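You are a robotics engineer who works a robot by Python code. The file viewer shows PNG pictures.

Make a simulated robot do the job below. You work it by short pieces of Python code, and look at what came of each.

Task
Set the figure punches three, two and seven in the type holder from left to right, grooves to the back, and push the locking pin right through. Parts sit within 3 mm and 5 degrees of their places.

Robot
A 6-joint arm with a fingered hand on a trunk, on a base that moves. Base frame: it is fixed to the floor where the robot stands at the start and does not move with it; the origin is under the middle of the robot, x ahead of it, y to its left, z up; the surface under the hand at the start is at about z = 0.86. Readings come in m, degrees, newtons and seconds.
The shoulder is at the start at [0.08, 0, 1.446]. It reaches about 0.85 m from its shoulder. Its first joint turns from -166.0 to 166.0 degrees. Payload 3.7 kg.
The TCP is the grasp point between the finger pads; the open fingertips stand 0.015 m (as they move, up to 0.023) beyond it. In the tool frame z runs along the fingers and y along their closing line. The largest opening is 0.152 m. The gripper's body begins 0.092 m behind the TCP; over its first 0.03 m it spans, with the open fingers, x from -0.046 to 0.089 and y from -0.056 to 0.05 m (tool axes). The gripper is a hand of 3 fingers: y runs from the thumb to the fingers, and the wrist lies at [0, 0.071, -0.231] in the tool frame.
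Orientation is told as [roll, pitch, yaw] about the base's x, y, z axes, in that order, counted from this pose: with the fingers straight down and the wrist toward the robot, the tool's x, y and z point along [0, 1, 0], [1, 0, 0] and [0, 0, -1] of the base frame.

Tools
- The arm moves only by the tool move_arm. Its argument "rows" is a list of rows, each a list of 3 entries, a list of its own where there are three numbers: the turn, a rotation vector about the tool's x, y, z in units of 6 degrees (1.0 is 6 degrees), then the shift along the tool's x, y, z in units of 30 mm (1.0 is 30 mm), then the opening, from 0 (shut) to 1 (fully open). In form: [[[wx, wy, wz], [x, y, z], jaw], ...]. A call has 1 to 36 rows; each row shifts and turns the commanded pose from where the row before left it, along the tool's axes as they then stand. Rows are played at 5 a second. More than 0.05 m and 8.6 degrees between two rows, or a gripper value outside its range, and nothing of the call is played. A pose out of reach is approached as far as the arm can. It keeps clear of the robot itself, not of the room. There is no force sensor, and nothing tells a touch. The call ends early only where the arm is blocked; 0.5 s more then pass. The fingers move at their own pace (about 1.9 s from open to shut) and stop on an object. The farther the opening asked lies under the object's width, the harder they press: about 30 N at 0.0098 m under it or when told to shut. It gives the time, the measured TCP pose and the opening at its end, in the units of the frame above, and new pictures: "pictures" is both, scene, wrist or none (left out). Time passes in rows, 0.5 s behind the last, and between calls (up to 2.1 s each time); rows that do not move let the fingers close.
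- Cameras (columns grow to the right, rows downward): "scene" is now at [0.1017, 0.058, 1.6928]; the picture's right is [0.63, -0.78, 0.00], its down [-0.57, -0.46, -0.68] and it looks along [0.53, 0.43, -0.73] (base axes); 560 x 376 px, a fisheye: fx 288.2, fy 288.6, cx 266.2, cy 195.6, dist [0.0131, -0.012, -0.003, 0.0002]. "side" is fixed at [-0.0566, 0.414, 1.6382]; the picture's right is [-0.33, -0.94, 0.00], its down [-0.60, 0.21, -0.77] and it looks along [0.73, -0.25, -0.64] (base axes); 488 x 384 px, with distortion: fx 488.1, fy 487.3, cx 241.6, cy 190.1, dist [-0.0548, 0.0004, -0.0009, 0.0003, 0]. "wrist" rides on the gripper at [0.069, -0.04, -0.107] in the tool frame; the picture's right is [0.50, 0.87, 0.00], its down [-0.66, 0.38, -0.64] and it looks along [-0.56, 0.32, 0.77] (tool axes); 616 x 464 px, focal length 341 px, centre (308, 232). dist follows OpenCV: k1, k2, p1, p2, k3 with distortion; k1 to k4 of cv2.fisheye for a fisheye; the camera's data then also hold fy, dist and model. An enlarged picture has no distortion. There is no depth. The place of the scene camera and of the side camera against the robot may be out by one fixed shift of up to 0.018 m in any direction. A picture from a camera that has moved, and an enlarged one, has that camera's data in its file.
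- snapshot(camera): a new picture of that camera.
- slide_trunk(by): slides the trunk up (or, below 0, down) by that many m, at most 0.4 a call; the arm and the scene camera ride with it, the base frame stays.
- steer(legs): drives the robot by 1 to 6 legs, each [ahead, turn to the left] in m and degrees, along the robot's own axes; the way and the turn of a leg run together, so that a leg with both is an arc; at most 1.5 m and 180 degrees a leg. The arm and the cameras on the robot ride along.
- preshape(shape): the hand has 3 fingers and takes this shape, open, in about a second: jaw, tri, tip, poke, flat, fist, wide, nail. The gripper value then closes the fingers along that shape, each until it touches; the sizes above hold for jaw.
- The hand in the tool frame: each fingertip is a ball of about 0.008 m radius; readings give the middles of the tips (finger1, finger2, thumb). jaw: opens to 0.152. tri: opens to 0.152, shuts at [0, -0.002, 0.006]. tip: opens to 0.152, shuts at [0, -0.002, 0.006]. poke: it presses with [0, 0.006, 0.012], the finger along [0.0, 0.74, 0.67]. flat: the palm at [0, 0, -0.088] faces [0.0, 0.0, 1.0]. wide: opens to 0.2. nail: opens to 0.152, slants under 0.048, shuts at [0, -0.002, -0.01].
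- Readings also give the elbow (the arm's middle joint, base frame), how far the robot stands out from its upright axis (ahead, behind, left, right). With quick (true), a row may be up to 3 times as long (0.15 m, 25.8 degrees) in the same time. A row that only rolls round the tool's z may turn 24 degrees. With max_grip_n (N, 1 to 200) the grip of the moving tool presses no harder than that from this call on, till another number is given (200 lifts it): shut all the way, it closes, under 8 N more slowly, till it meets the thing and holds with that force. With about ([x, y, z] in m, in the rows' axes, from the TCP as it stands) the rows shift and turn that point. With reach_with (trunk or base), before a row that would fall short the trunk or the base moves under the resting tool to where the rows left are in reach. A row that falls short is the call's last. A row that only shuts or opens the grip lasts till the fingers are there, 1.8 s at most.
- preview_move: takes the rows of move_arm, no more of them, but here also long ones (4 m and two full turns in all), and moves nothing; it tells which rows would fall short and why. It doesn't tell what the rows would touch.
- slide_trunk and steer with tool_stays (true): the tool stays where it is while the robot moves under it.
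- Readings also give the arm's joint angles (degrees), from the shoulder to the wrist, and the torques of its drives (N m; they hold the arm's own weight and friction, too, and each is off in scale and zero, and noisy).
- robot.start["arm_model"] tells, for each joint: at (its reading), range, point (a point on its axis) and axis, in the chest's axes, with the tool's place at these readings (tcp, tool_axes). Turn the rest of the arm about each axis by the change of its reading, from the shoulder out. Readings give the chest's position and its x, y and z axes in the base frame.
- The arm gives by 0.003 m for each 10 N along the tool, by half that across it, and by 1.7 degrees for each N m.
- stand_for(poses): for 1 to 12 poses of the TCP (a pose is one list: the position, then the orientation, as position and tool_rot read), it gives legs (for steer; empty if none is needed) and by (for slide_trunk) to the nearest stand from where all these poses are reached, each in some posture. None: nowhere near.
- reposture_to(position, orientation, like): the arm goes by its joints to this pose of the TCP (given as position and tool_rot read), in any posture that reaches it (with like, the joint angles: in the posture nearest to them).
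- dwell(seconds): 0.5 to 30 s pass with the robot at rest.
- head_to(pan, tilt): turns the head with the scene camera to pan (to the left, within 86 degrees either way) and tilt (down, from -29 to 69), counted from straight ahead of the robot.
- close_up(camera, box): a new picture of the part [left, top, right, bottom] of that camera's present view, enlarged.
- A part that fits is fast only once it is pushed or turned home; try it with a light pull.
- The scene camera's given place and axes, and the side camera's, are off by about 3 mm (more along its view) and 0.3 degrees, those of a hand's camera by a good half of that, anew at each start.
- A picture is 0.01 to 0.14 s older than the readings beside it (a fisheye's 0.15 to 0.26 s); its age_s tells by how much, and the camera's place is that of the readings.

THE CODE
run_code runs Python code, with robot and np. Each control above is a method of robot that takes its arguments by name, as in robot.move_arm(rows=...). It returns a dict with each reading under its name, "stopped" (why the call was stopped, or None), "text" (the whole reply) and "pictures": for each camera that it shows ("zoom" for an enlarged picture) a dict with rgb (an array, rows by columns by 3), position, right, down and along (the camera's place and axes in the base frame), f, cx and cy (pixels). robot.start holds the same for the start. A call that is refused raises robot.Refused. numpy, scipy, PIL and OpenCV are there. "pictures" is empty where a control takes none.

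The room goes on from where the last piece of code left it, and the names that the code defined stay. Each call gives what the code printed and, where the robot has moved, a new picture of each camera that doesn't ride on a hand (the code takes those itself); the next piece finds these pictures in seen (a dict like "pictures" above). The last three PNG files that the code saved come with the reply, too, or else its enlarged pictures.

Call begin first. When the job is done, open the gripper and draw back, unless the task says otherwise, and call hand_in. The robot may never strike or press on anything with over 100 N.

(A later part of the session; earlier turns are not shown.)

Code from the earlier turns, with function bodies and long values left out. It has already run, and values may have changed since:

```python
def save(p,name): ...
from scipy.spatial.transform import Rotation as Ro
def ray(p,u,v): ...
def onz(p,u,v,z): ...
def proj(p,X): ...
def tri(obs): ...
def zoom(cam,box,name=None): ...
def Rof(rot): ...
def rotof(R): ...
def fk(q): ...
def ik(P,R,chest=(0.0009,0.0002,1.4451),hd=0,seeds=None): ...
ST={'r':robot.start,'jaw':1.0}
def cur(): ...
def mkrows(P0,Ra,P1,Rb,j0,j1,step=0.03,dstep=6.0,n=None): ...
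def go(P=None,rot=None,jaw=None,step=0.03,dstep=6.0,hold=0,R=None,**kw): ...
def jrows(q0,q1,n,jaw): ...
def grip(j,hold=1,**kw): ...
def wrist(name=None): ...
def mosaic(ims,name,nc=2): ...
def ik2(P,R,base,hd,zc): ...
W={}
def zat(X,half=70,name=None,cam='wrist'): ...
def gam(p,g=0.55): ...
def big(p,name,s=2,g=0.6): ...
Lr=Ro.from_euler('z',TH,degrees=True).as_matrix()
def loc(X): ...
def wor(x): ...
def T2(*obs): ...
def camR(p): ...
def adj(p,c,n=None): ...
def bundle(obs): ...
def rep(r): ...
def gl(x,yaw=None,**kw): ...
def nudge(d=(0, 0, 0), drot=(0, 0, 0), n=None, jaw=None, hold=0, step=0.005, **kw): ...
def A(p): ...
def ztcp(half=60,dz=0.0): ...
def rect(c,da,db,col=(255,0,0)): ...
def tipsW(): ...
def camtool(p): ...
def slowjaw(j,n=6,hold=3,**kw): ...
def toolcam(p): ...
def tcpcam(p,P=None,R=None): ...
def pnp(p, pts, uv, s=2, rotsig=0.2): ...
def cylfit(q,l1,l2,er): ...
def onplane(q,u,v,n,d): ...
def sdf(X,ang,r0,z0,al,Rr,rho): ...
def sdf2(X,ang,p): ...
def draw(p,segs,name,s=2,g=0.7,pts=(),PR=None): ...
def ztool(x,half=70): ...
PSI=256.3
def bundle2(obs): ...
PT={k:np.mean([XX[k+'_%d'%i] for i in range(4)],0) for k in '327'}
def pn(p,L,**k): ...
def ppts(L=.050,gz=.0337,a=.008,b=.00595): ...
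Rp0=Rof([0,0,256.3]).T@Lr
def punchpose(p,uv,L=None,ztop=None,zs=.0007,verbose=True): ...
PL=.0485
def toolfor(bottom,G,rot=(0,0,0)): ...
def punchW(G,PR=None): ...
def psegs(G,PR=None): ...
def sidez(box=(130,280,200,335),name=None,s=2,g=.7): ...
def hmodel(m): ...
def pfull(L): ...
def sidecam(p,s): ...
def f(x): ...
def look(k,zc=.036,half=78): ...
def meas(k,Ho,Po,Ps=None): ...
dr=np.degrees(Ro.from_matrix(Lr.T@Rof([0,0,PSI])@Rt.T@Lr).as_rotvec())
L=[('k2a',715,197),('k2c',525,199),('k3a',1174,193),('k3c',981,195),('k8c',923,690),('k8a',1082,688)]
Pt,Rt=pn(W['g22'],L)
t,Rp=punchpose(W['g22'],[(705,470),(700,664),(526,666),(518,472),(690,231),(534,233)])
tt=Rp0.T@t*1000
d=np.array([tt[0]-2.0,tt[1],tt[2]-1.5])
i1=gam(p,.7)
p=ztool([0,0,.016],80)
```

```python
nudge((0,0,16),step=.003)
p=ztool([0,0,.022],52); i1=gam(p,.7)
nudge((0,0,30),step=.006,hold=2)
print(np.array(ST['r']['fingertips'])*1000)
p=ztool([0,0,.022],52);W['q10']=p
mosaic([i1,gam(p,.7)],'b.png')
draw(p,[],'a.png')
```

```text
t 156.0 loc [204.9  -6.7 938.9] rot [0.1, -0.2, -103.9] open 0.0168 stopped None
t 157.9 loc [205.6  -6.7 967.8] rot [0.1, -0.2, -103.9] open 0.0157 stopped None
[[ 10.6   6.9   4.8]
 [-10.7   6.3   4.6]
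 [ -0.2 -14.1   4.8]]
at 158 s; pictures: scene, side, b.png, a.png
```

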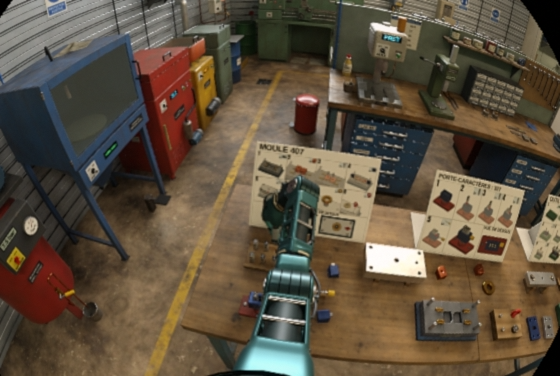

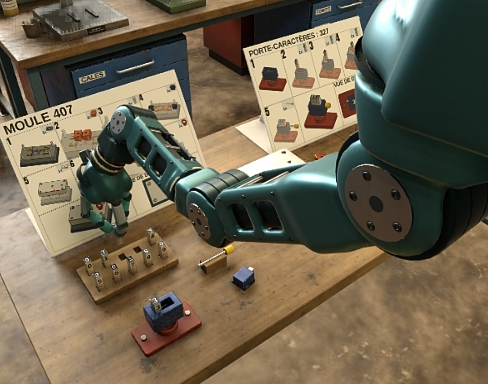

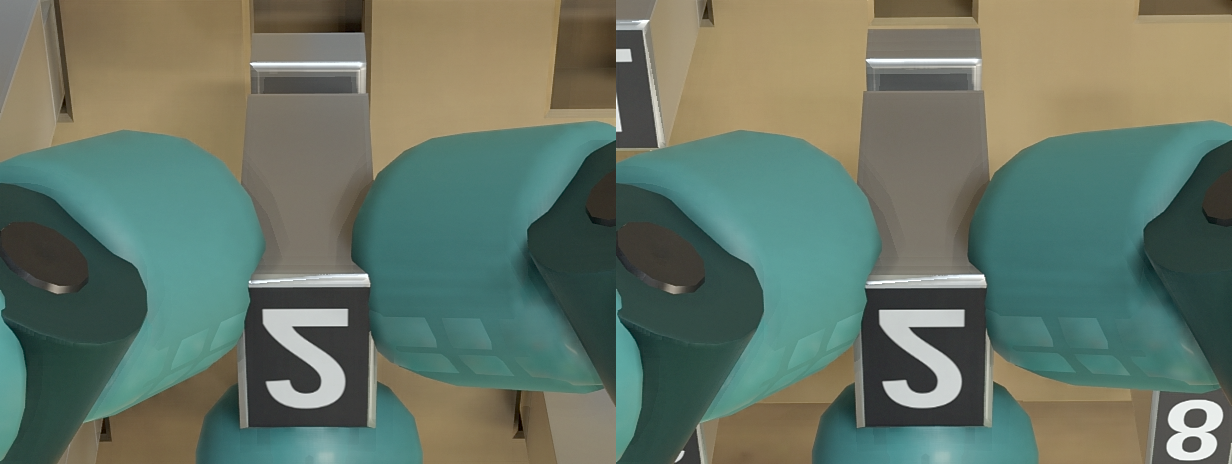

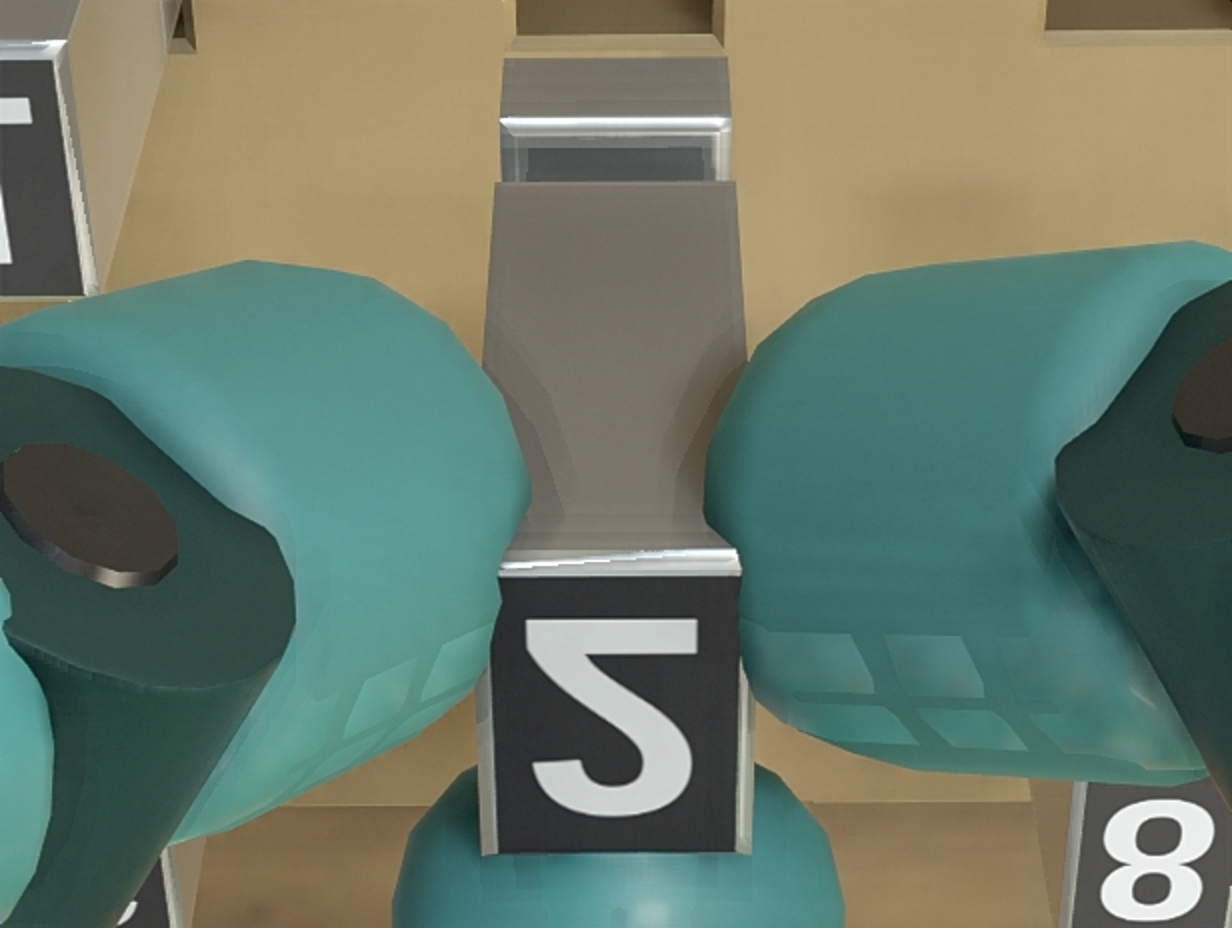

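```python
G=punchpose(W['q10'],[(759,548),(752,853),(482,855),(473,549),(735,181),(496,182),(727,57),(504,58)],L=PL,ztop=0.0)
nudge((0,0,52),step=.008)
P,R=toolfor([.0005,-.004,.970],G); go(P,R=R,step=.012,hold=1)
print(ST['r']['joint angles']);punchW(G)
p=ztool([0,0,.036],78);i1=gam(p,.7)
P,R=toolfor([.0005,-.004,.944],G); go(P,R=R,step=.004,hold=2)
punchW(G)
look('q11')
```

```text
top (back,left,up) [ 2.11 -0.11  0.91] rot [0.04 0.36 0.24] L 50.0 rms 0.5
t 159.8 loc [ 205.8   -6.  1019.8] rot [-0.1, -0.1, -103.5] open 0.0158 stopped None
t 164.1 loc [  -0.5   -5.1 1018.6] rot [0.0, -0.2, -104.0] open 0.0158 stopped None
[13.3, 12.8, 0.0, 121.7, 33.4, -106.2, 142.3]
punch bottom [  1.19  -5.27 971.01] rot [-0.13  0.46 -0.06]
t 166.4 loc [ -2.6  -3.2 991.5] rot [0.4, 0.2, -104.0] open 0.0172 stopped None
punch bottom [ -0.42  -3.3  943.93] rot [ 0.02 -0.09 -0.06]
at 166 s; pictures: scene, side, a.png, b.png
```

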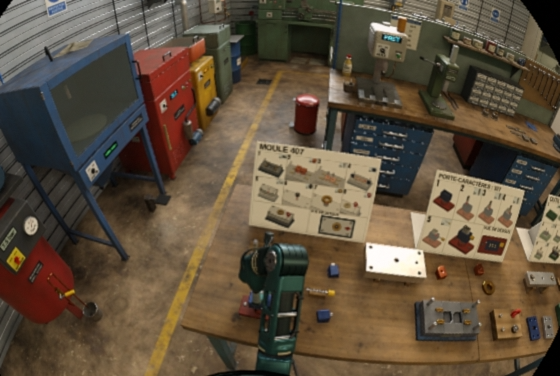

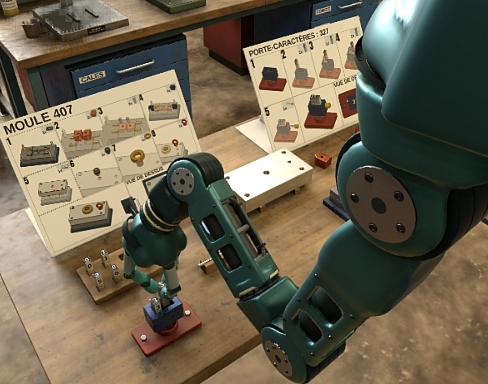

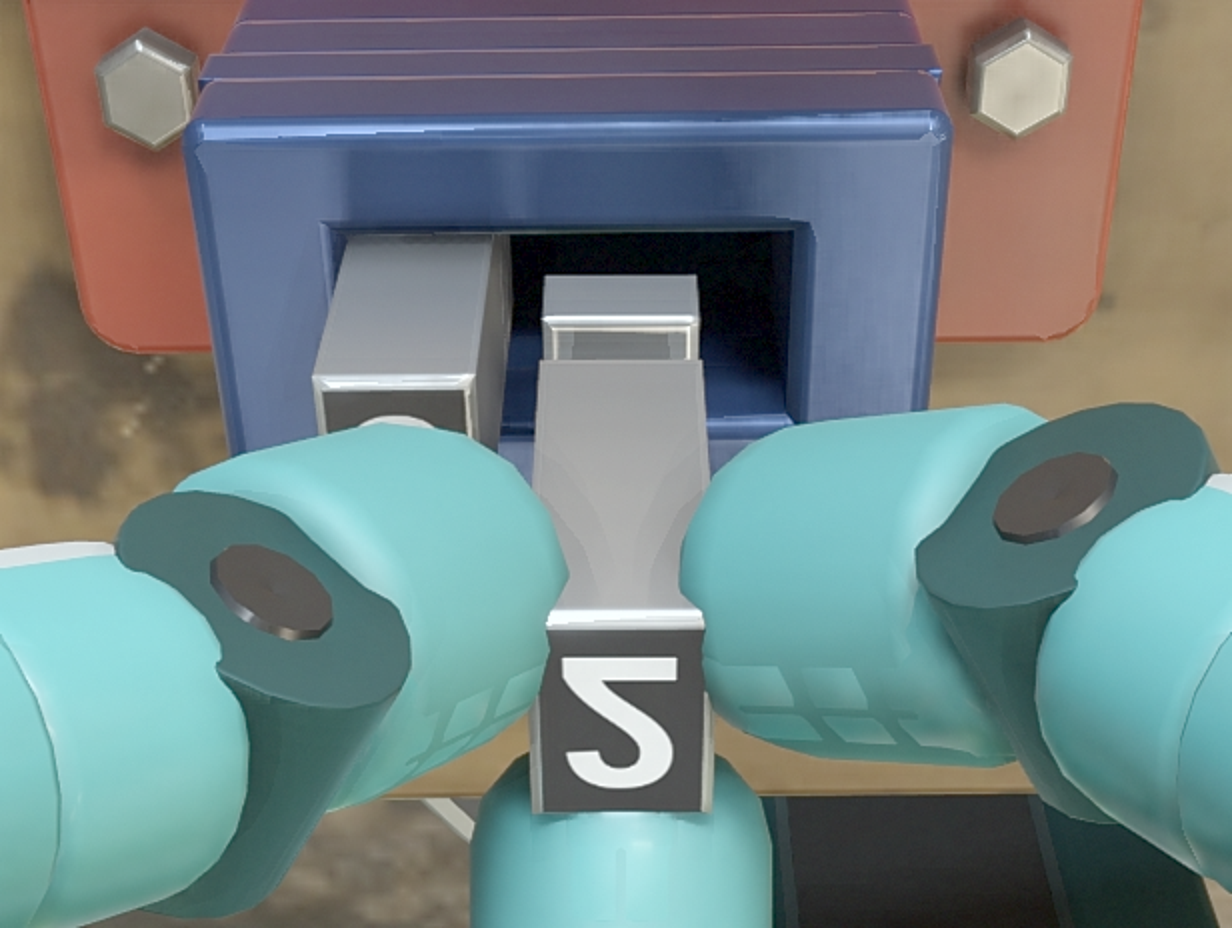

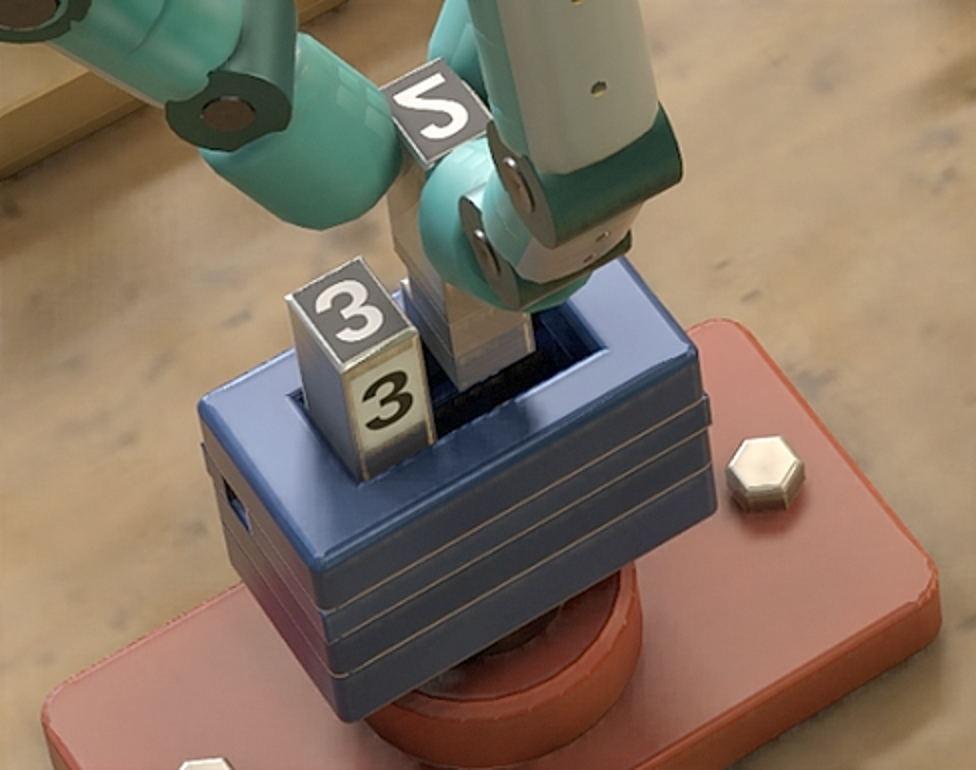

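```python
b,r=meas('q11',dict(T3=(198,80),B3=(207,53),T0=(942,72),B0=(932,44),H3=(319,223),H0=(817,221),I3=(342,237),I0=(798,230)),
 dict(t1=(712,812),t2=(532,813),g0=(703,360),g3=(539,360),b0=(697,275),b3=(544,276)),
 dict(t3=(377,88),t0=(441,57),t2=(426,169),b2=(461,391),b1=(536,350)))
def align(b,r,target,rt=(0,0,.4),hh=47.5,**k):
    dr=np.array(rt)-r;d=np.array(target)-b+np.cross(np.radians(dr),[0,0,hh]);print('move',d.round(2),dr.round(2))
    return nudge(d,dr,**k)
align(b,r,[.55,-.3,939.5],n=3,hold=2)
look('q12')
```

```text
tcp [ -2.8  -3.3 989.9] top [ -0.29  -3.54 991.38] bottom [  0.22  -3.51 942.88] rot [ 0.03 -0.61 -0.06] rms 1.5
move [ 0.83  3.24 -3.38] [-0.03  0.61  0.46]
t 167.9 loc [ -1.9  -0.8 989. ] rot [-0.1, -0.2, -103.6] open 0.0162 stopped None
at 168 s; pictures: scene, side, a.png, b.png
```

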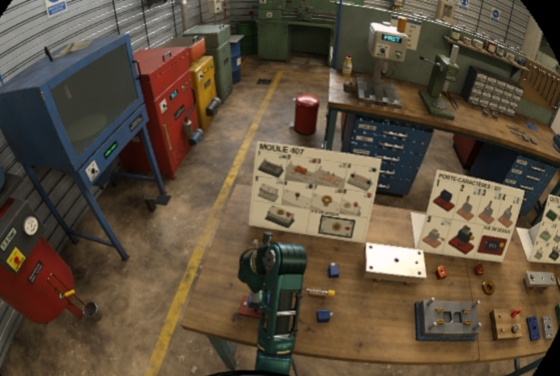

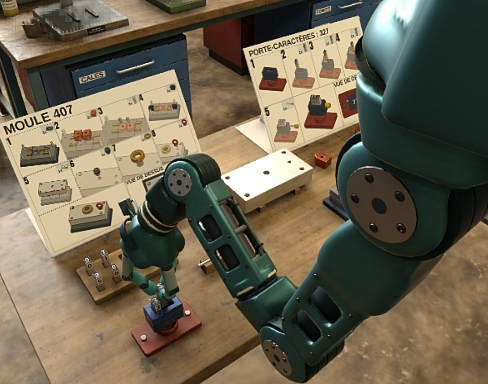

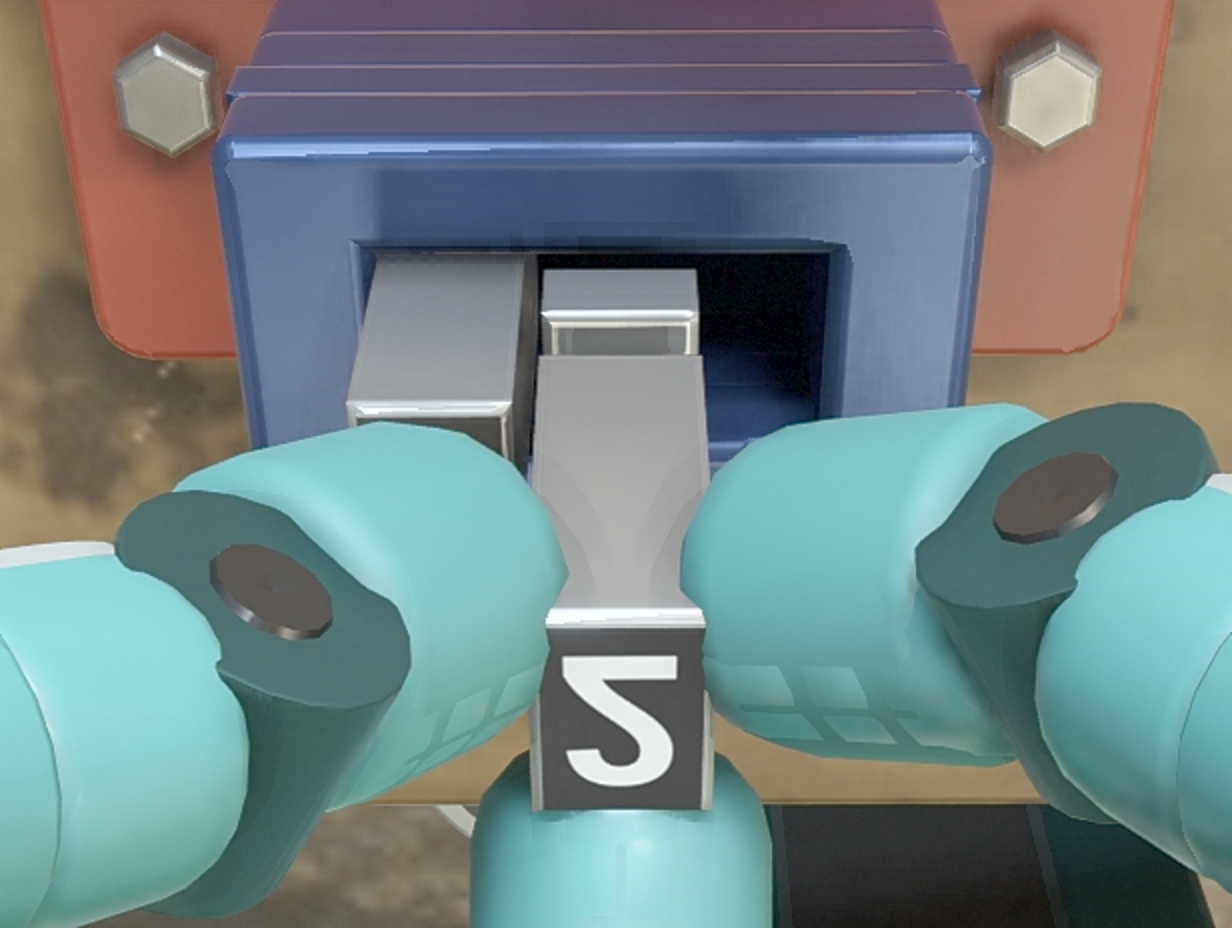

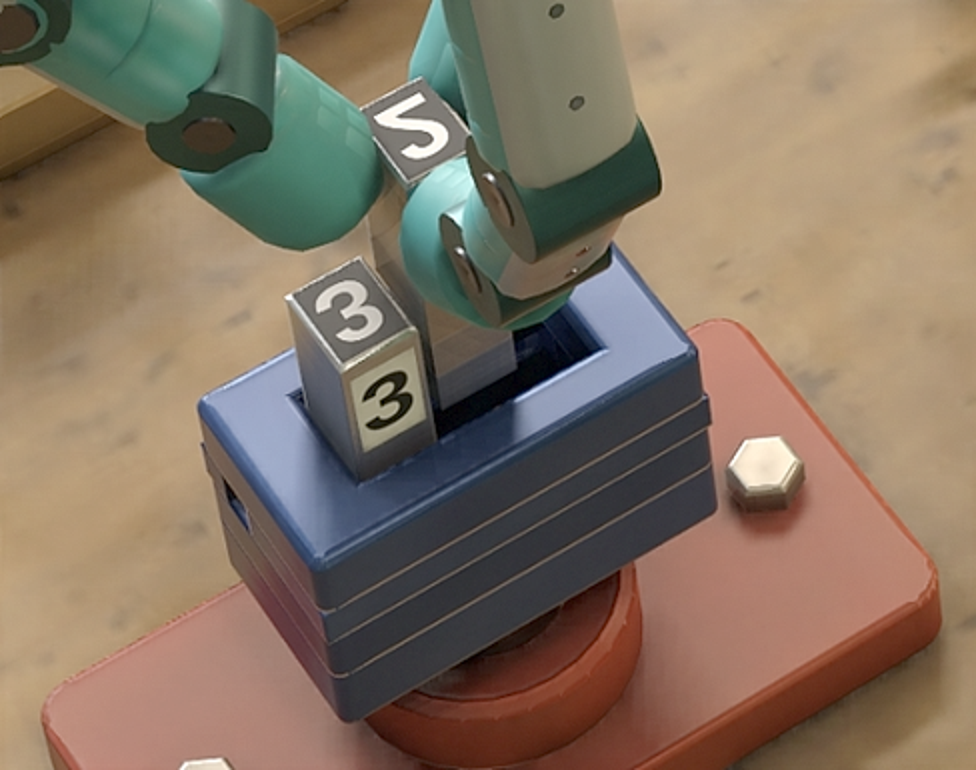

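```python
b,r=meas('q12',dict(T3=(226,95),B3=(234,68),T0=(980,93),B0=(970,65),H3=(349,240),H0=(851,244),I3=(374,255),I0=(832,253)),
 dict(t1=(712,809),t2=(532,810),g0=(703,355),g3=(539,355),b0=(697,269),b3=(543,269)),
 dict(t3=(358,109),t0=(421,77),t2=(408,190),b2=(442,410),b1=(516,369)))
if abs(b[0]-.55)<1.2:
    nudge((.55-b[0],0,-4),step=.002); nudge((0,0.9-b[1],929.0-b[2]+4),step=.0015,hold=2)
look('q13')
```

```text
tcp [ -1.6  -0.5 987.2] top [  0.62  -0.85 988.13] bottom [  1.29  -0.7  939.63] rot [ 0.18 -0.79  0.03] rms 1.53
t 169.0 loc [ -0.4   0.8 984.5] rot [-0.1, -0.2, -103.6] open 0.0161 stopped None
t 170.9 loc [ -0.4   1.  978.5] rot [-0.1, -0.2, -103.6] open 0.0175 stopped None
at 171 s; pictures: scene, side, a.png, b.png
```

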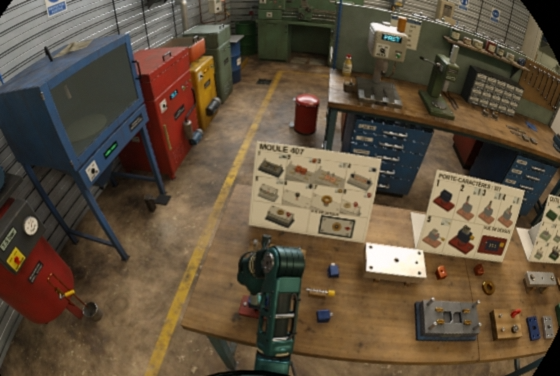

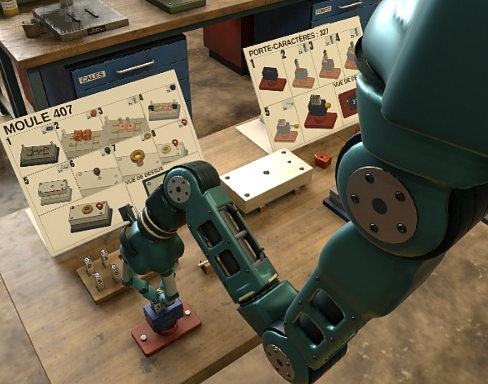

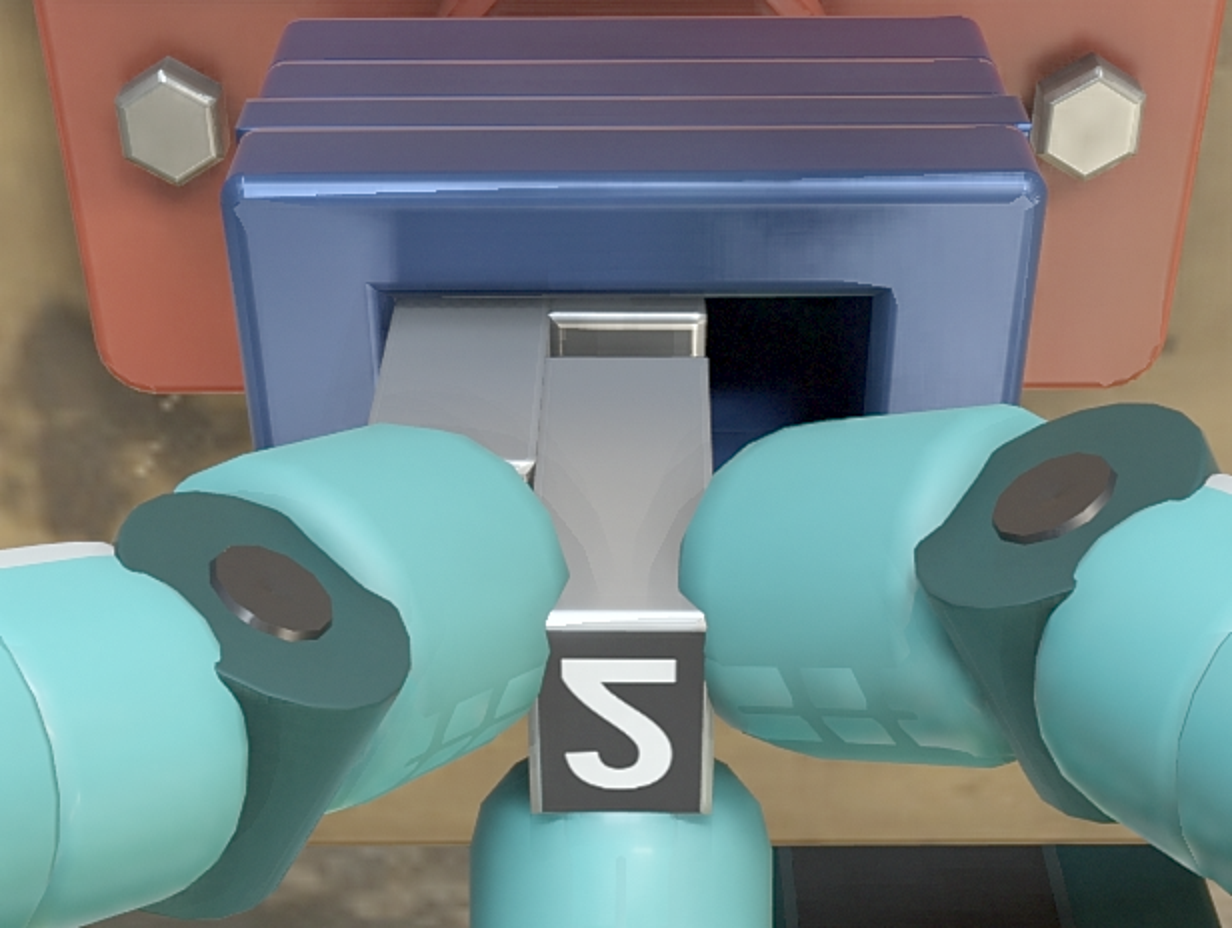

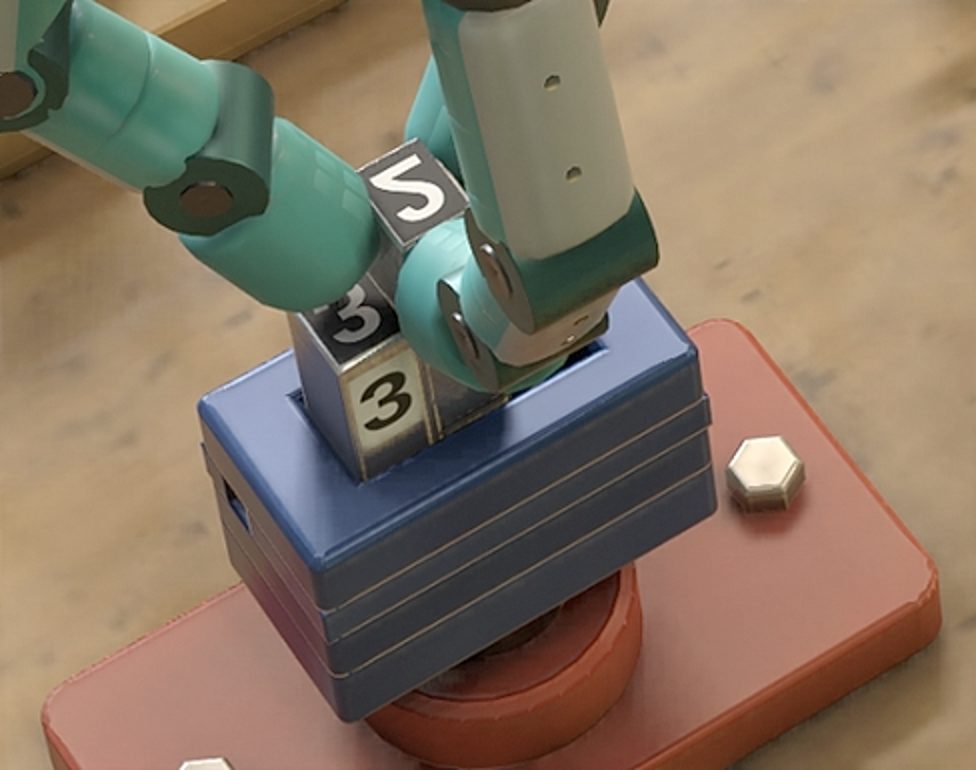

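```python
nudge((0,0,-1),n=1,hold=1)
slowjaw(0.10,n=2,hold=1); slowjaw(0.17,n=14,hold=3)
p=ztool([0,0,.036],78);draw(p,[],'c.png',s=1)
slowjaw(0.2,n=3,hold=1)
nudge((0,0,6),step=.003,jaw=.22); nudge((0,0,8),step=.004,jaw=.3,hold=2)
look('q14')
```

```text
t 171.8 loc [ -3.    1.8 977.2] rot [0.0, -0.2, -103.6] open 0.017 stopped None
t 172.9 loc [ -3.2   2.  977.1] rot [-0.1, -0.2, -103.6] open 0.0167 stopped None
tips r [13.5 13.1 14. ] z [5.1 4.5 5.4]
t 176.4 loc [ -3.3   2.1 977.3] rot [-0.1, -0.1, -103.6] open 0.0257 stopped None
tips r [20.5 20.7 20.8] z [5.4 5.9 5.9]
t 177.4 loc [ -3.3   2.2 977.3] rot [-0.1, -0.1, -103.6] open 0.0295 stopped None
tips r [23.3 22.6 22.6] z [6.3 5.8 5.8]
t 178.3 loc [ -2.8   2.1 981.8] rot [-0.1, -0.1, -103.6] open 0.0336 stopped None
t 179.1 loc [ -3.    1.  989.2] rot [-0.1, -0.1, -103.6] open 0.045 stopped None
at 179 s; pictures: scene, side, c.png, a.png, b.png
```

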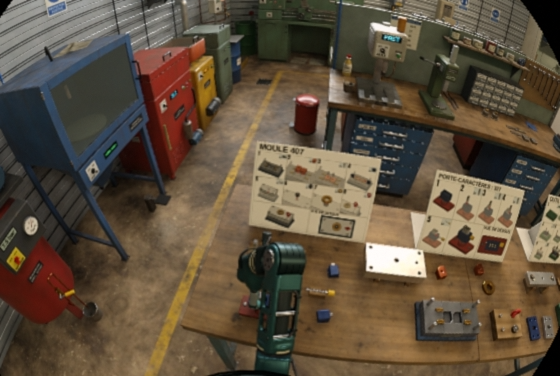

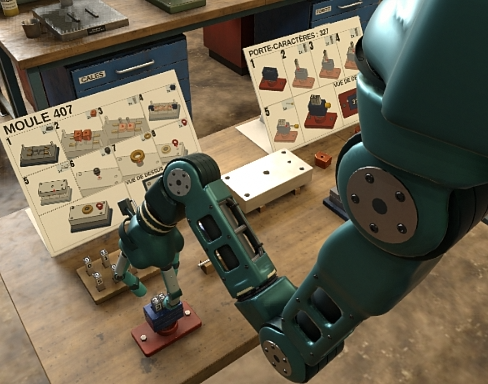

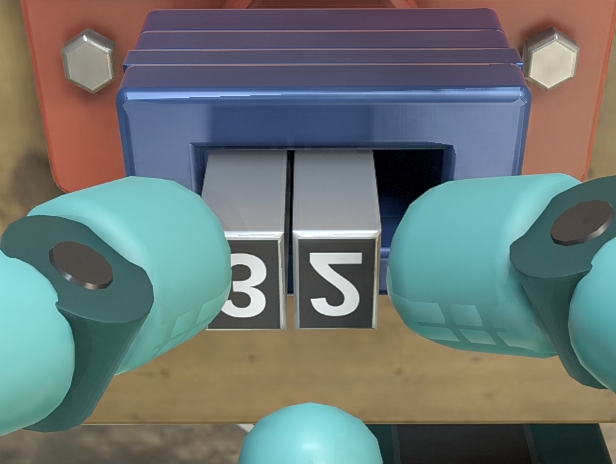

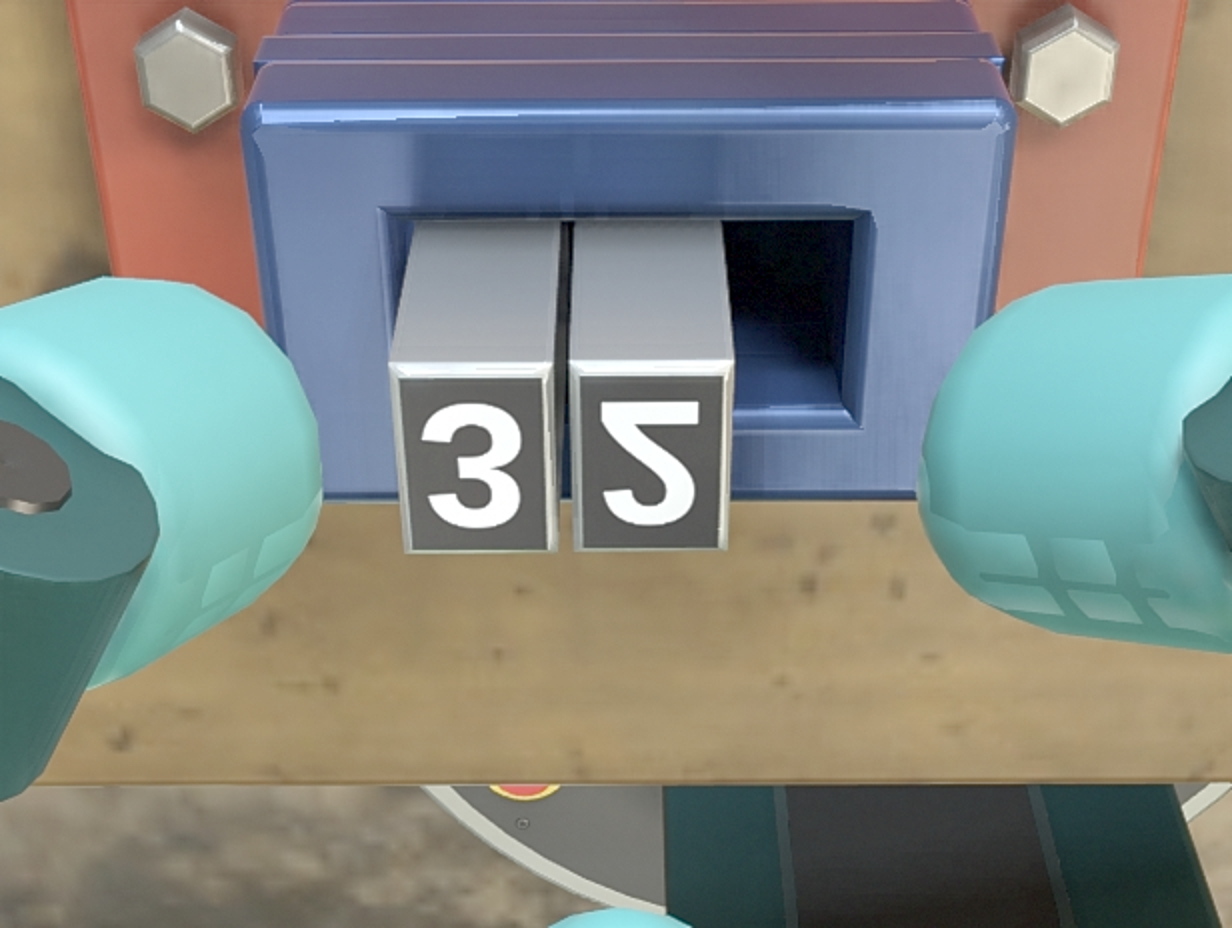

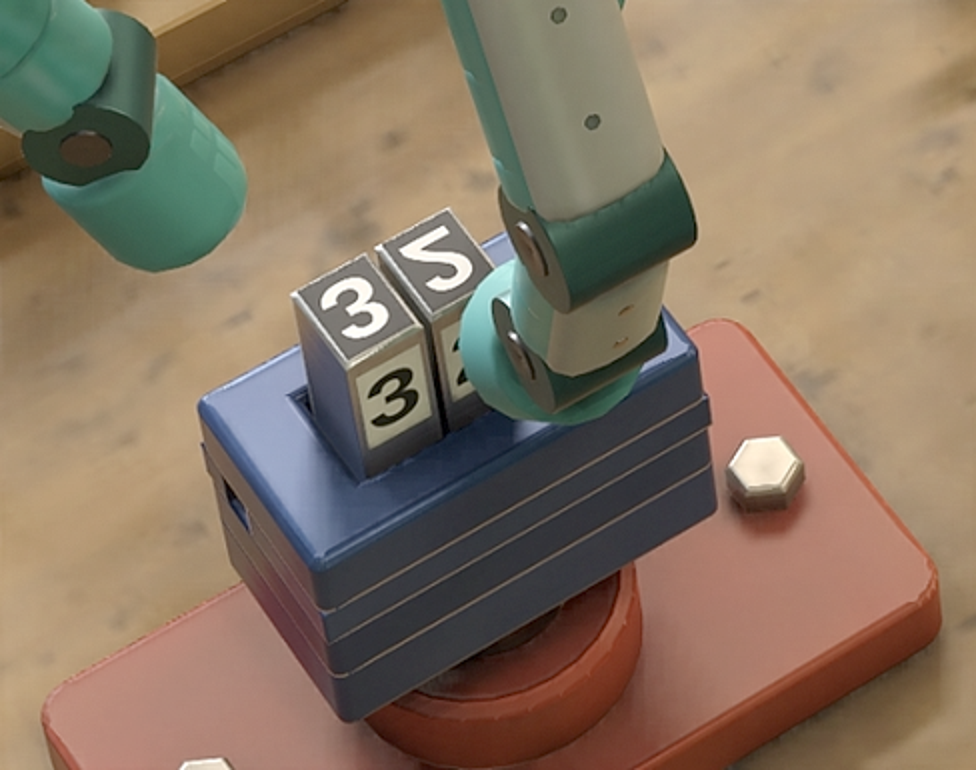

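```python
Ho=dict(T3=(254,62),B3=(262,36),T0=(1004,60),B0=(993,33),H3=(376,206),H0=(875,210),H1=(864,429),I3=(400,221),I0=(856,219),I1=(843,407))
meas('q14',Ho,dict(t0=(553,361),t1=(558,551),t2=(406,552),t3=(388,362)),dict(t3=(291,294),t0=(366,253),t1=(425,329),t2=(349,370)))
meas('q14',Ho,dict(t0=(735,359),t1=(727,549),t2=(574,550),t3=(569,360)),dict(t3=(375,247),t0=(449,208),t2=(432,322)))
```

```text
tcp [ -3.6   1.5 989.4] top [  0.07  12.22 959.67] bottom [  0.15  12.29 911.18] rot [ 0.09 -0.09  0.75] rms 0.93
tcp [ -3.6   1.5 989.4] top [  0.37  -0.94 959.8 ] bottom [  0.31  -0.62 911.3 ] rot [0.38 0.06 0.49] rms 0.95
at 179 s; pictures: none, as the robot has not moved
```

```python
nudge((4.2+3.6,5.65-1.5,-15),jaw=.24,step=.005,hold=1)
nudge((0,0,956.3-974.4),step=.003,hold=2)
print(np.array(ST['r']['fingertips'])*1000)
look('q15',zc=.016)
```

```text
t 180.4 loc [  6.1   6.1 976.4] rot [-0.1, -0.2, -103.6] open 0.036 stopped None
t 182.3 loc [  5.3   6.6 957.4] rot [-0.1, -0.2, -103.6] open 0.037 stopped None
[[ 23.3  13.4   5.9]
 [-22.   13.3   6.7]
 [ -0.1 -26.3   6.2]]
at 182 s; pictures: scene, side, a.png, b.png
```

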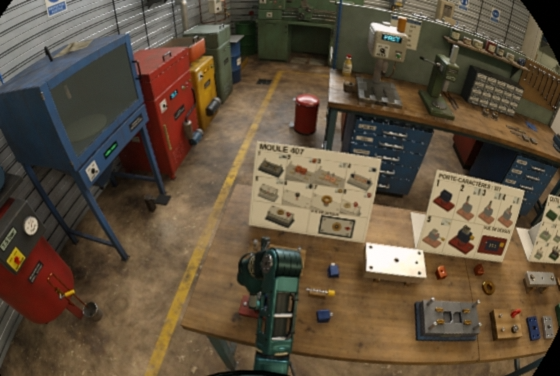

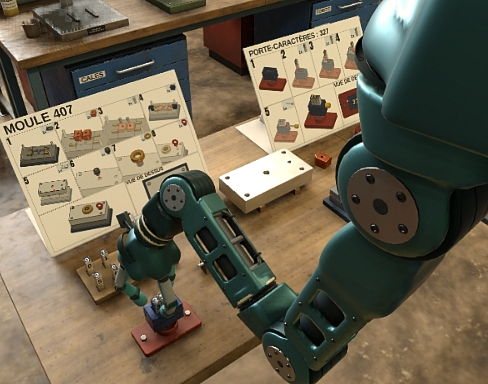

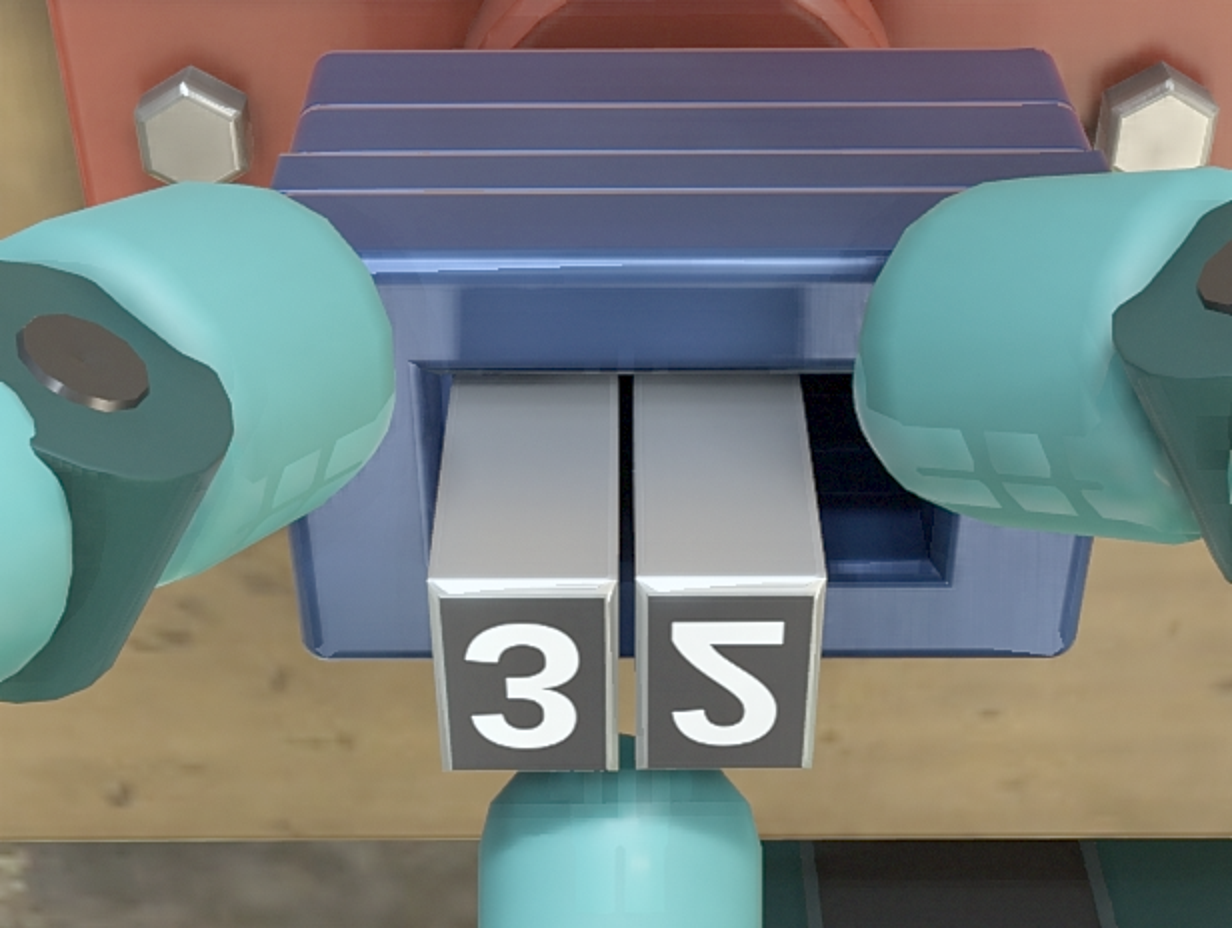

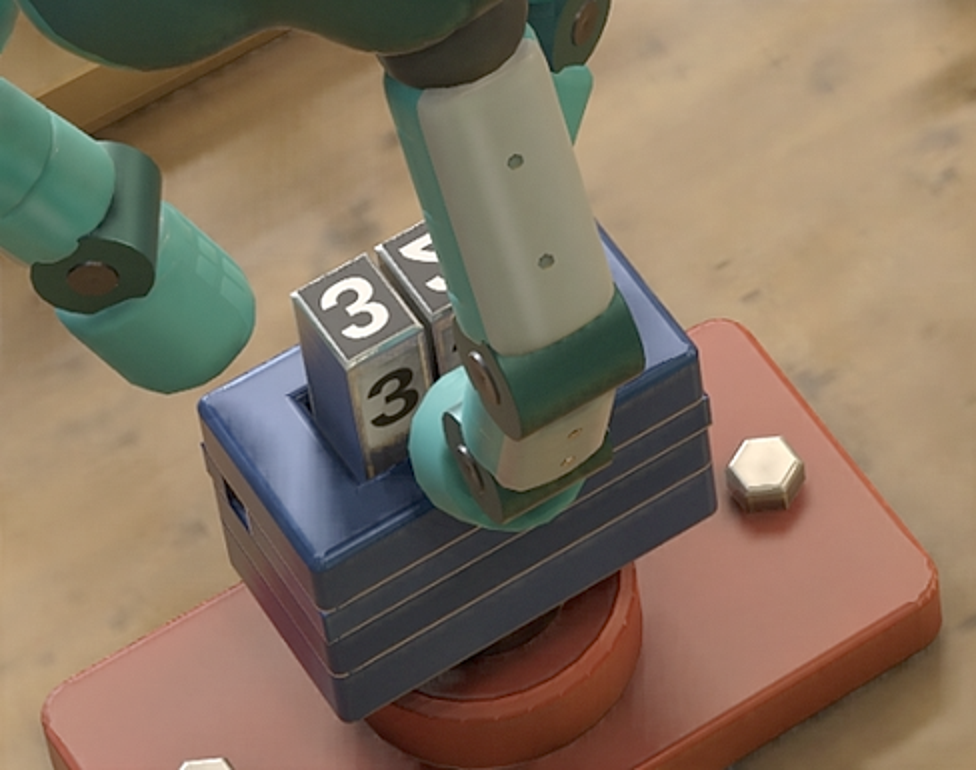

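```python
slowjaw(0.0,n=14,hold=5,max_grip_n=12)
p=ztool([0,0,.016],78);draw(p,[],'c.png',s=1)
nudge((0,0,2.5),n=3,hold=2)
look('q16',zc=.016)
```

```text
t 187.2 loc [  5.5   6.5 956.9] rot [-0.1, -0.1, -103.5] open 0.0225 stopped None
tips r [15.3 18.5 16.2] z [4.9 4.7 5.2]
t 188.7 loc [  5.4   5.7 960.5] rot [-0.1, -0.2, -103.5] open 0.0225 stopped None
at 189 s; pictures: scene, side, c.png, a.png, b.png
```

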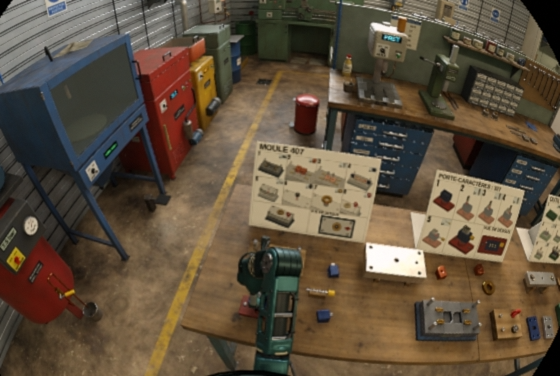

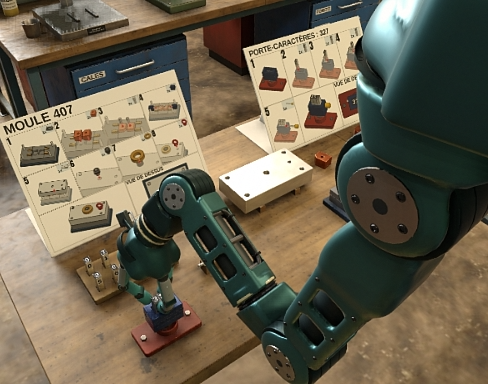

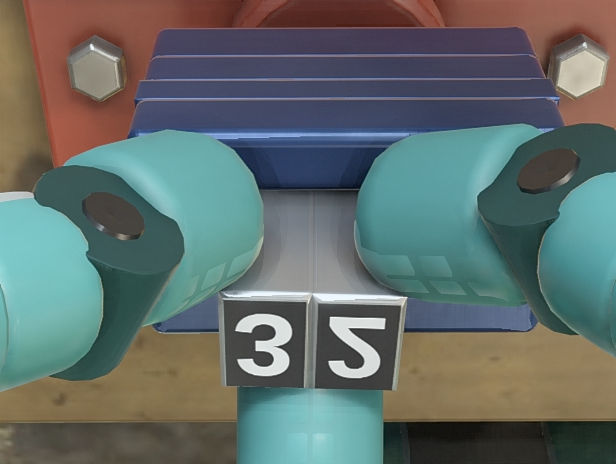

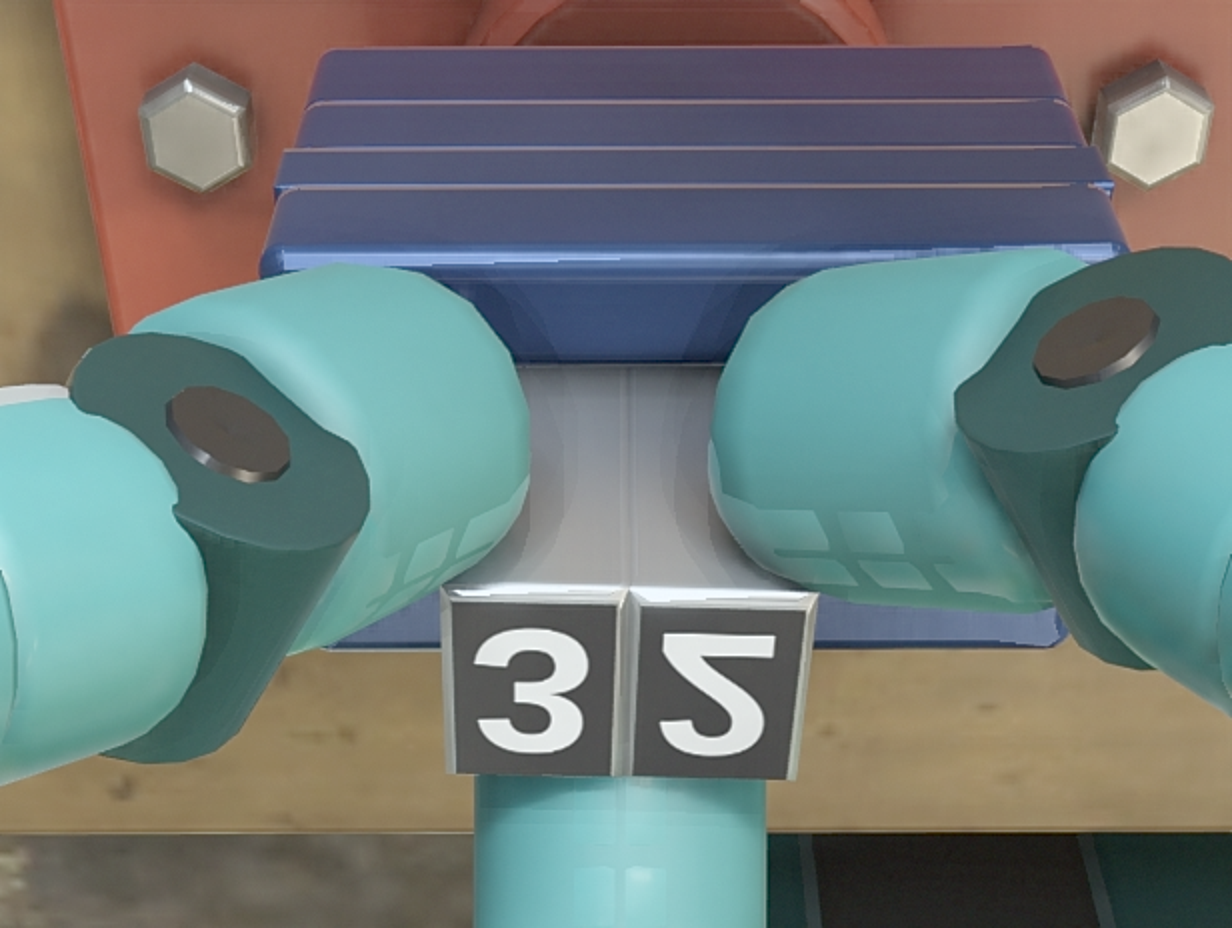

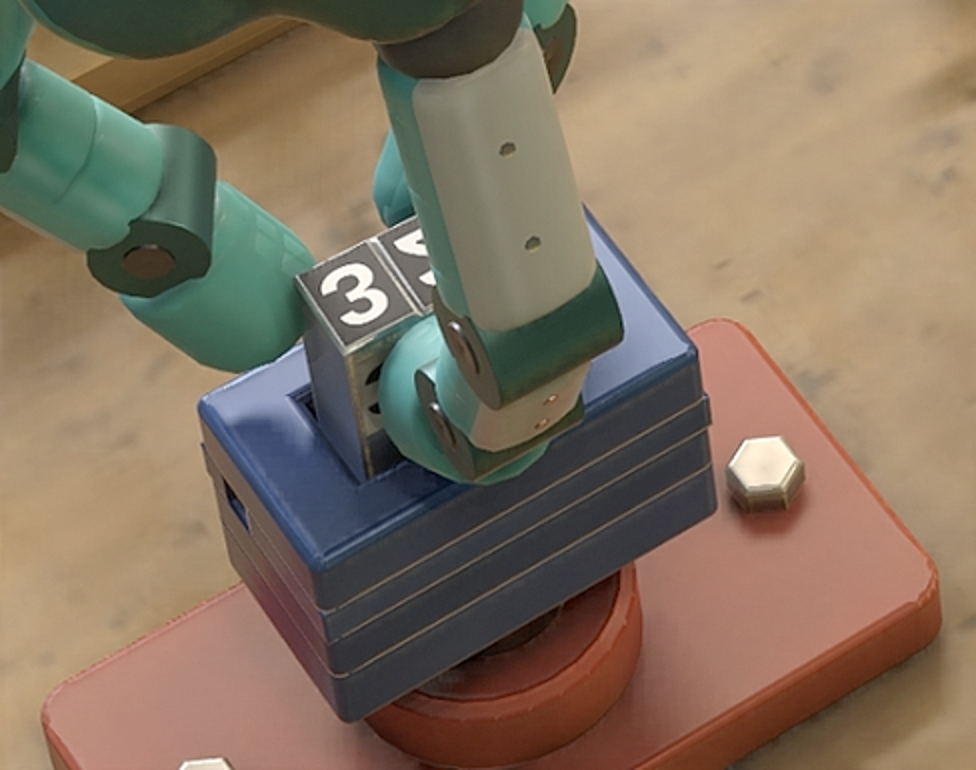

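```python
nudge((0,1.6,-1),(.4,0,0),n=4,hold=2)
look('q17',zc=.016)
```

```text
t 190.4 loc [  6.5   7.4 958.8] rot [-0.3, 0.2, -103.4] open 0.0225 stopped None
at 190 s; pictures: scene, side, a.png, b.png
```

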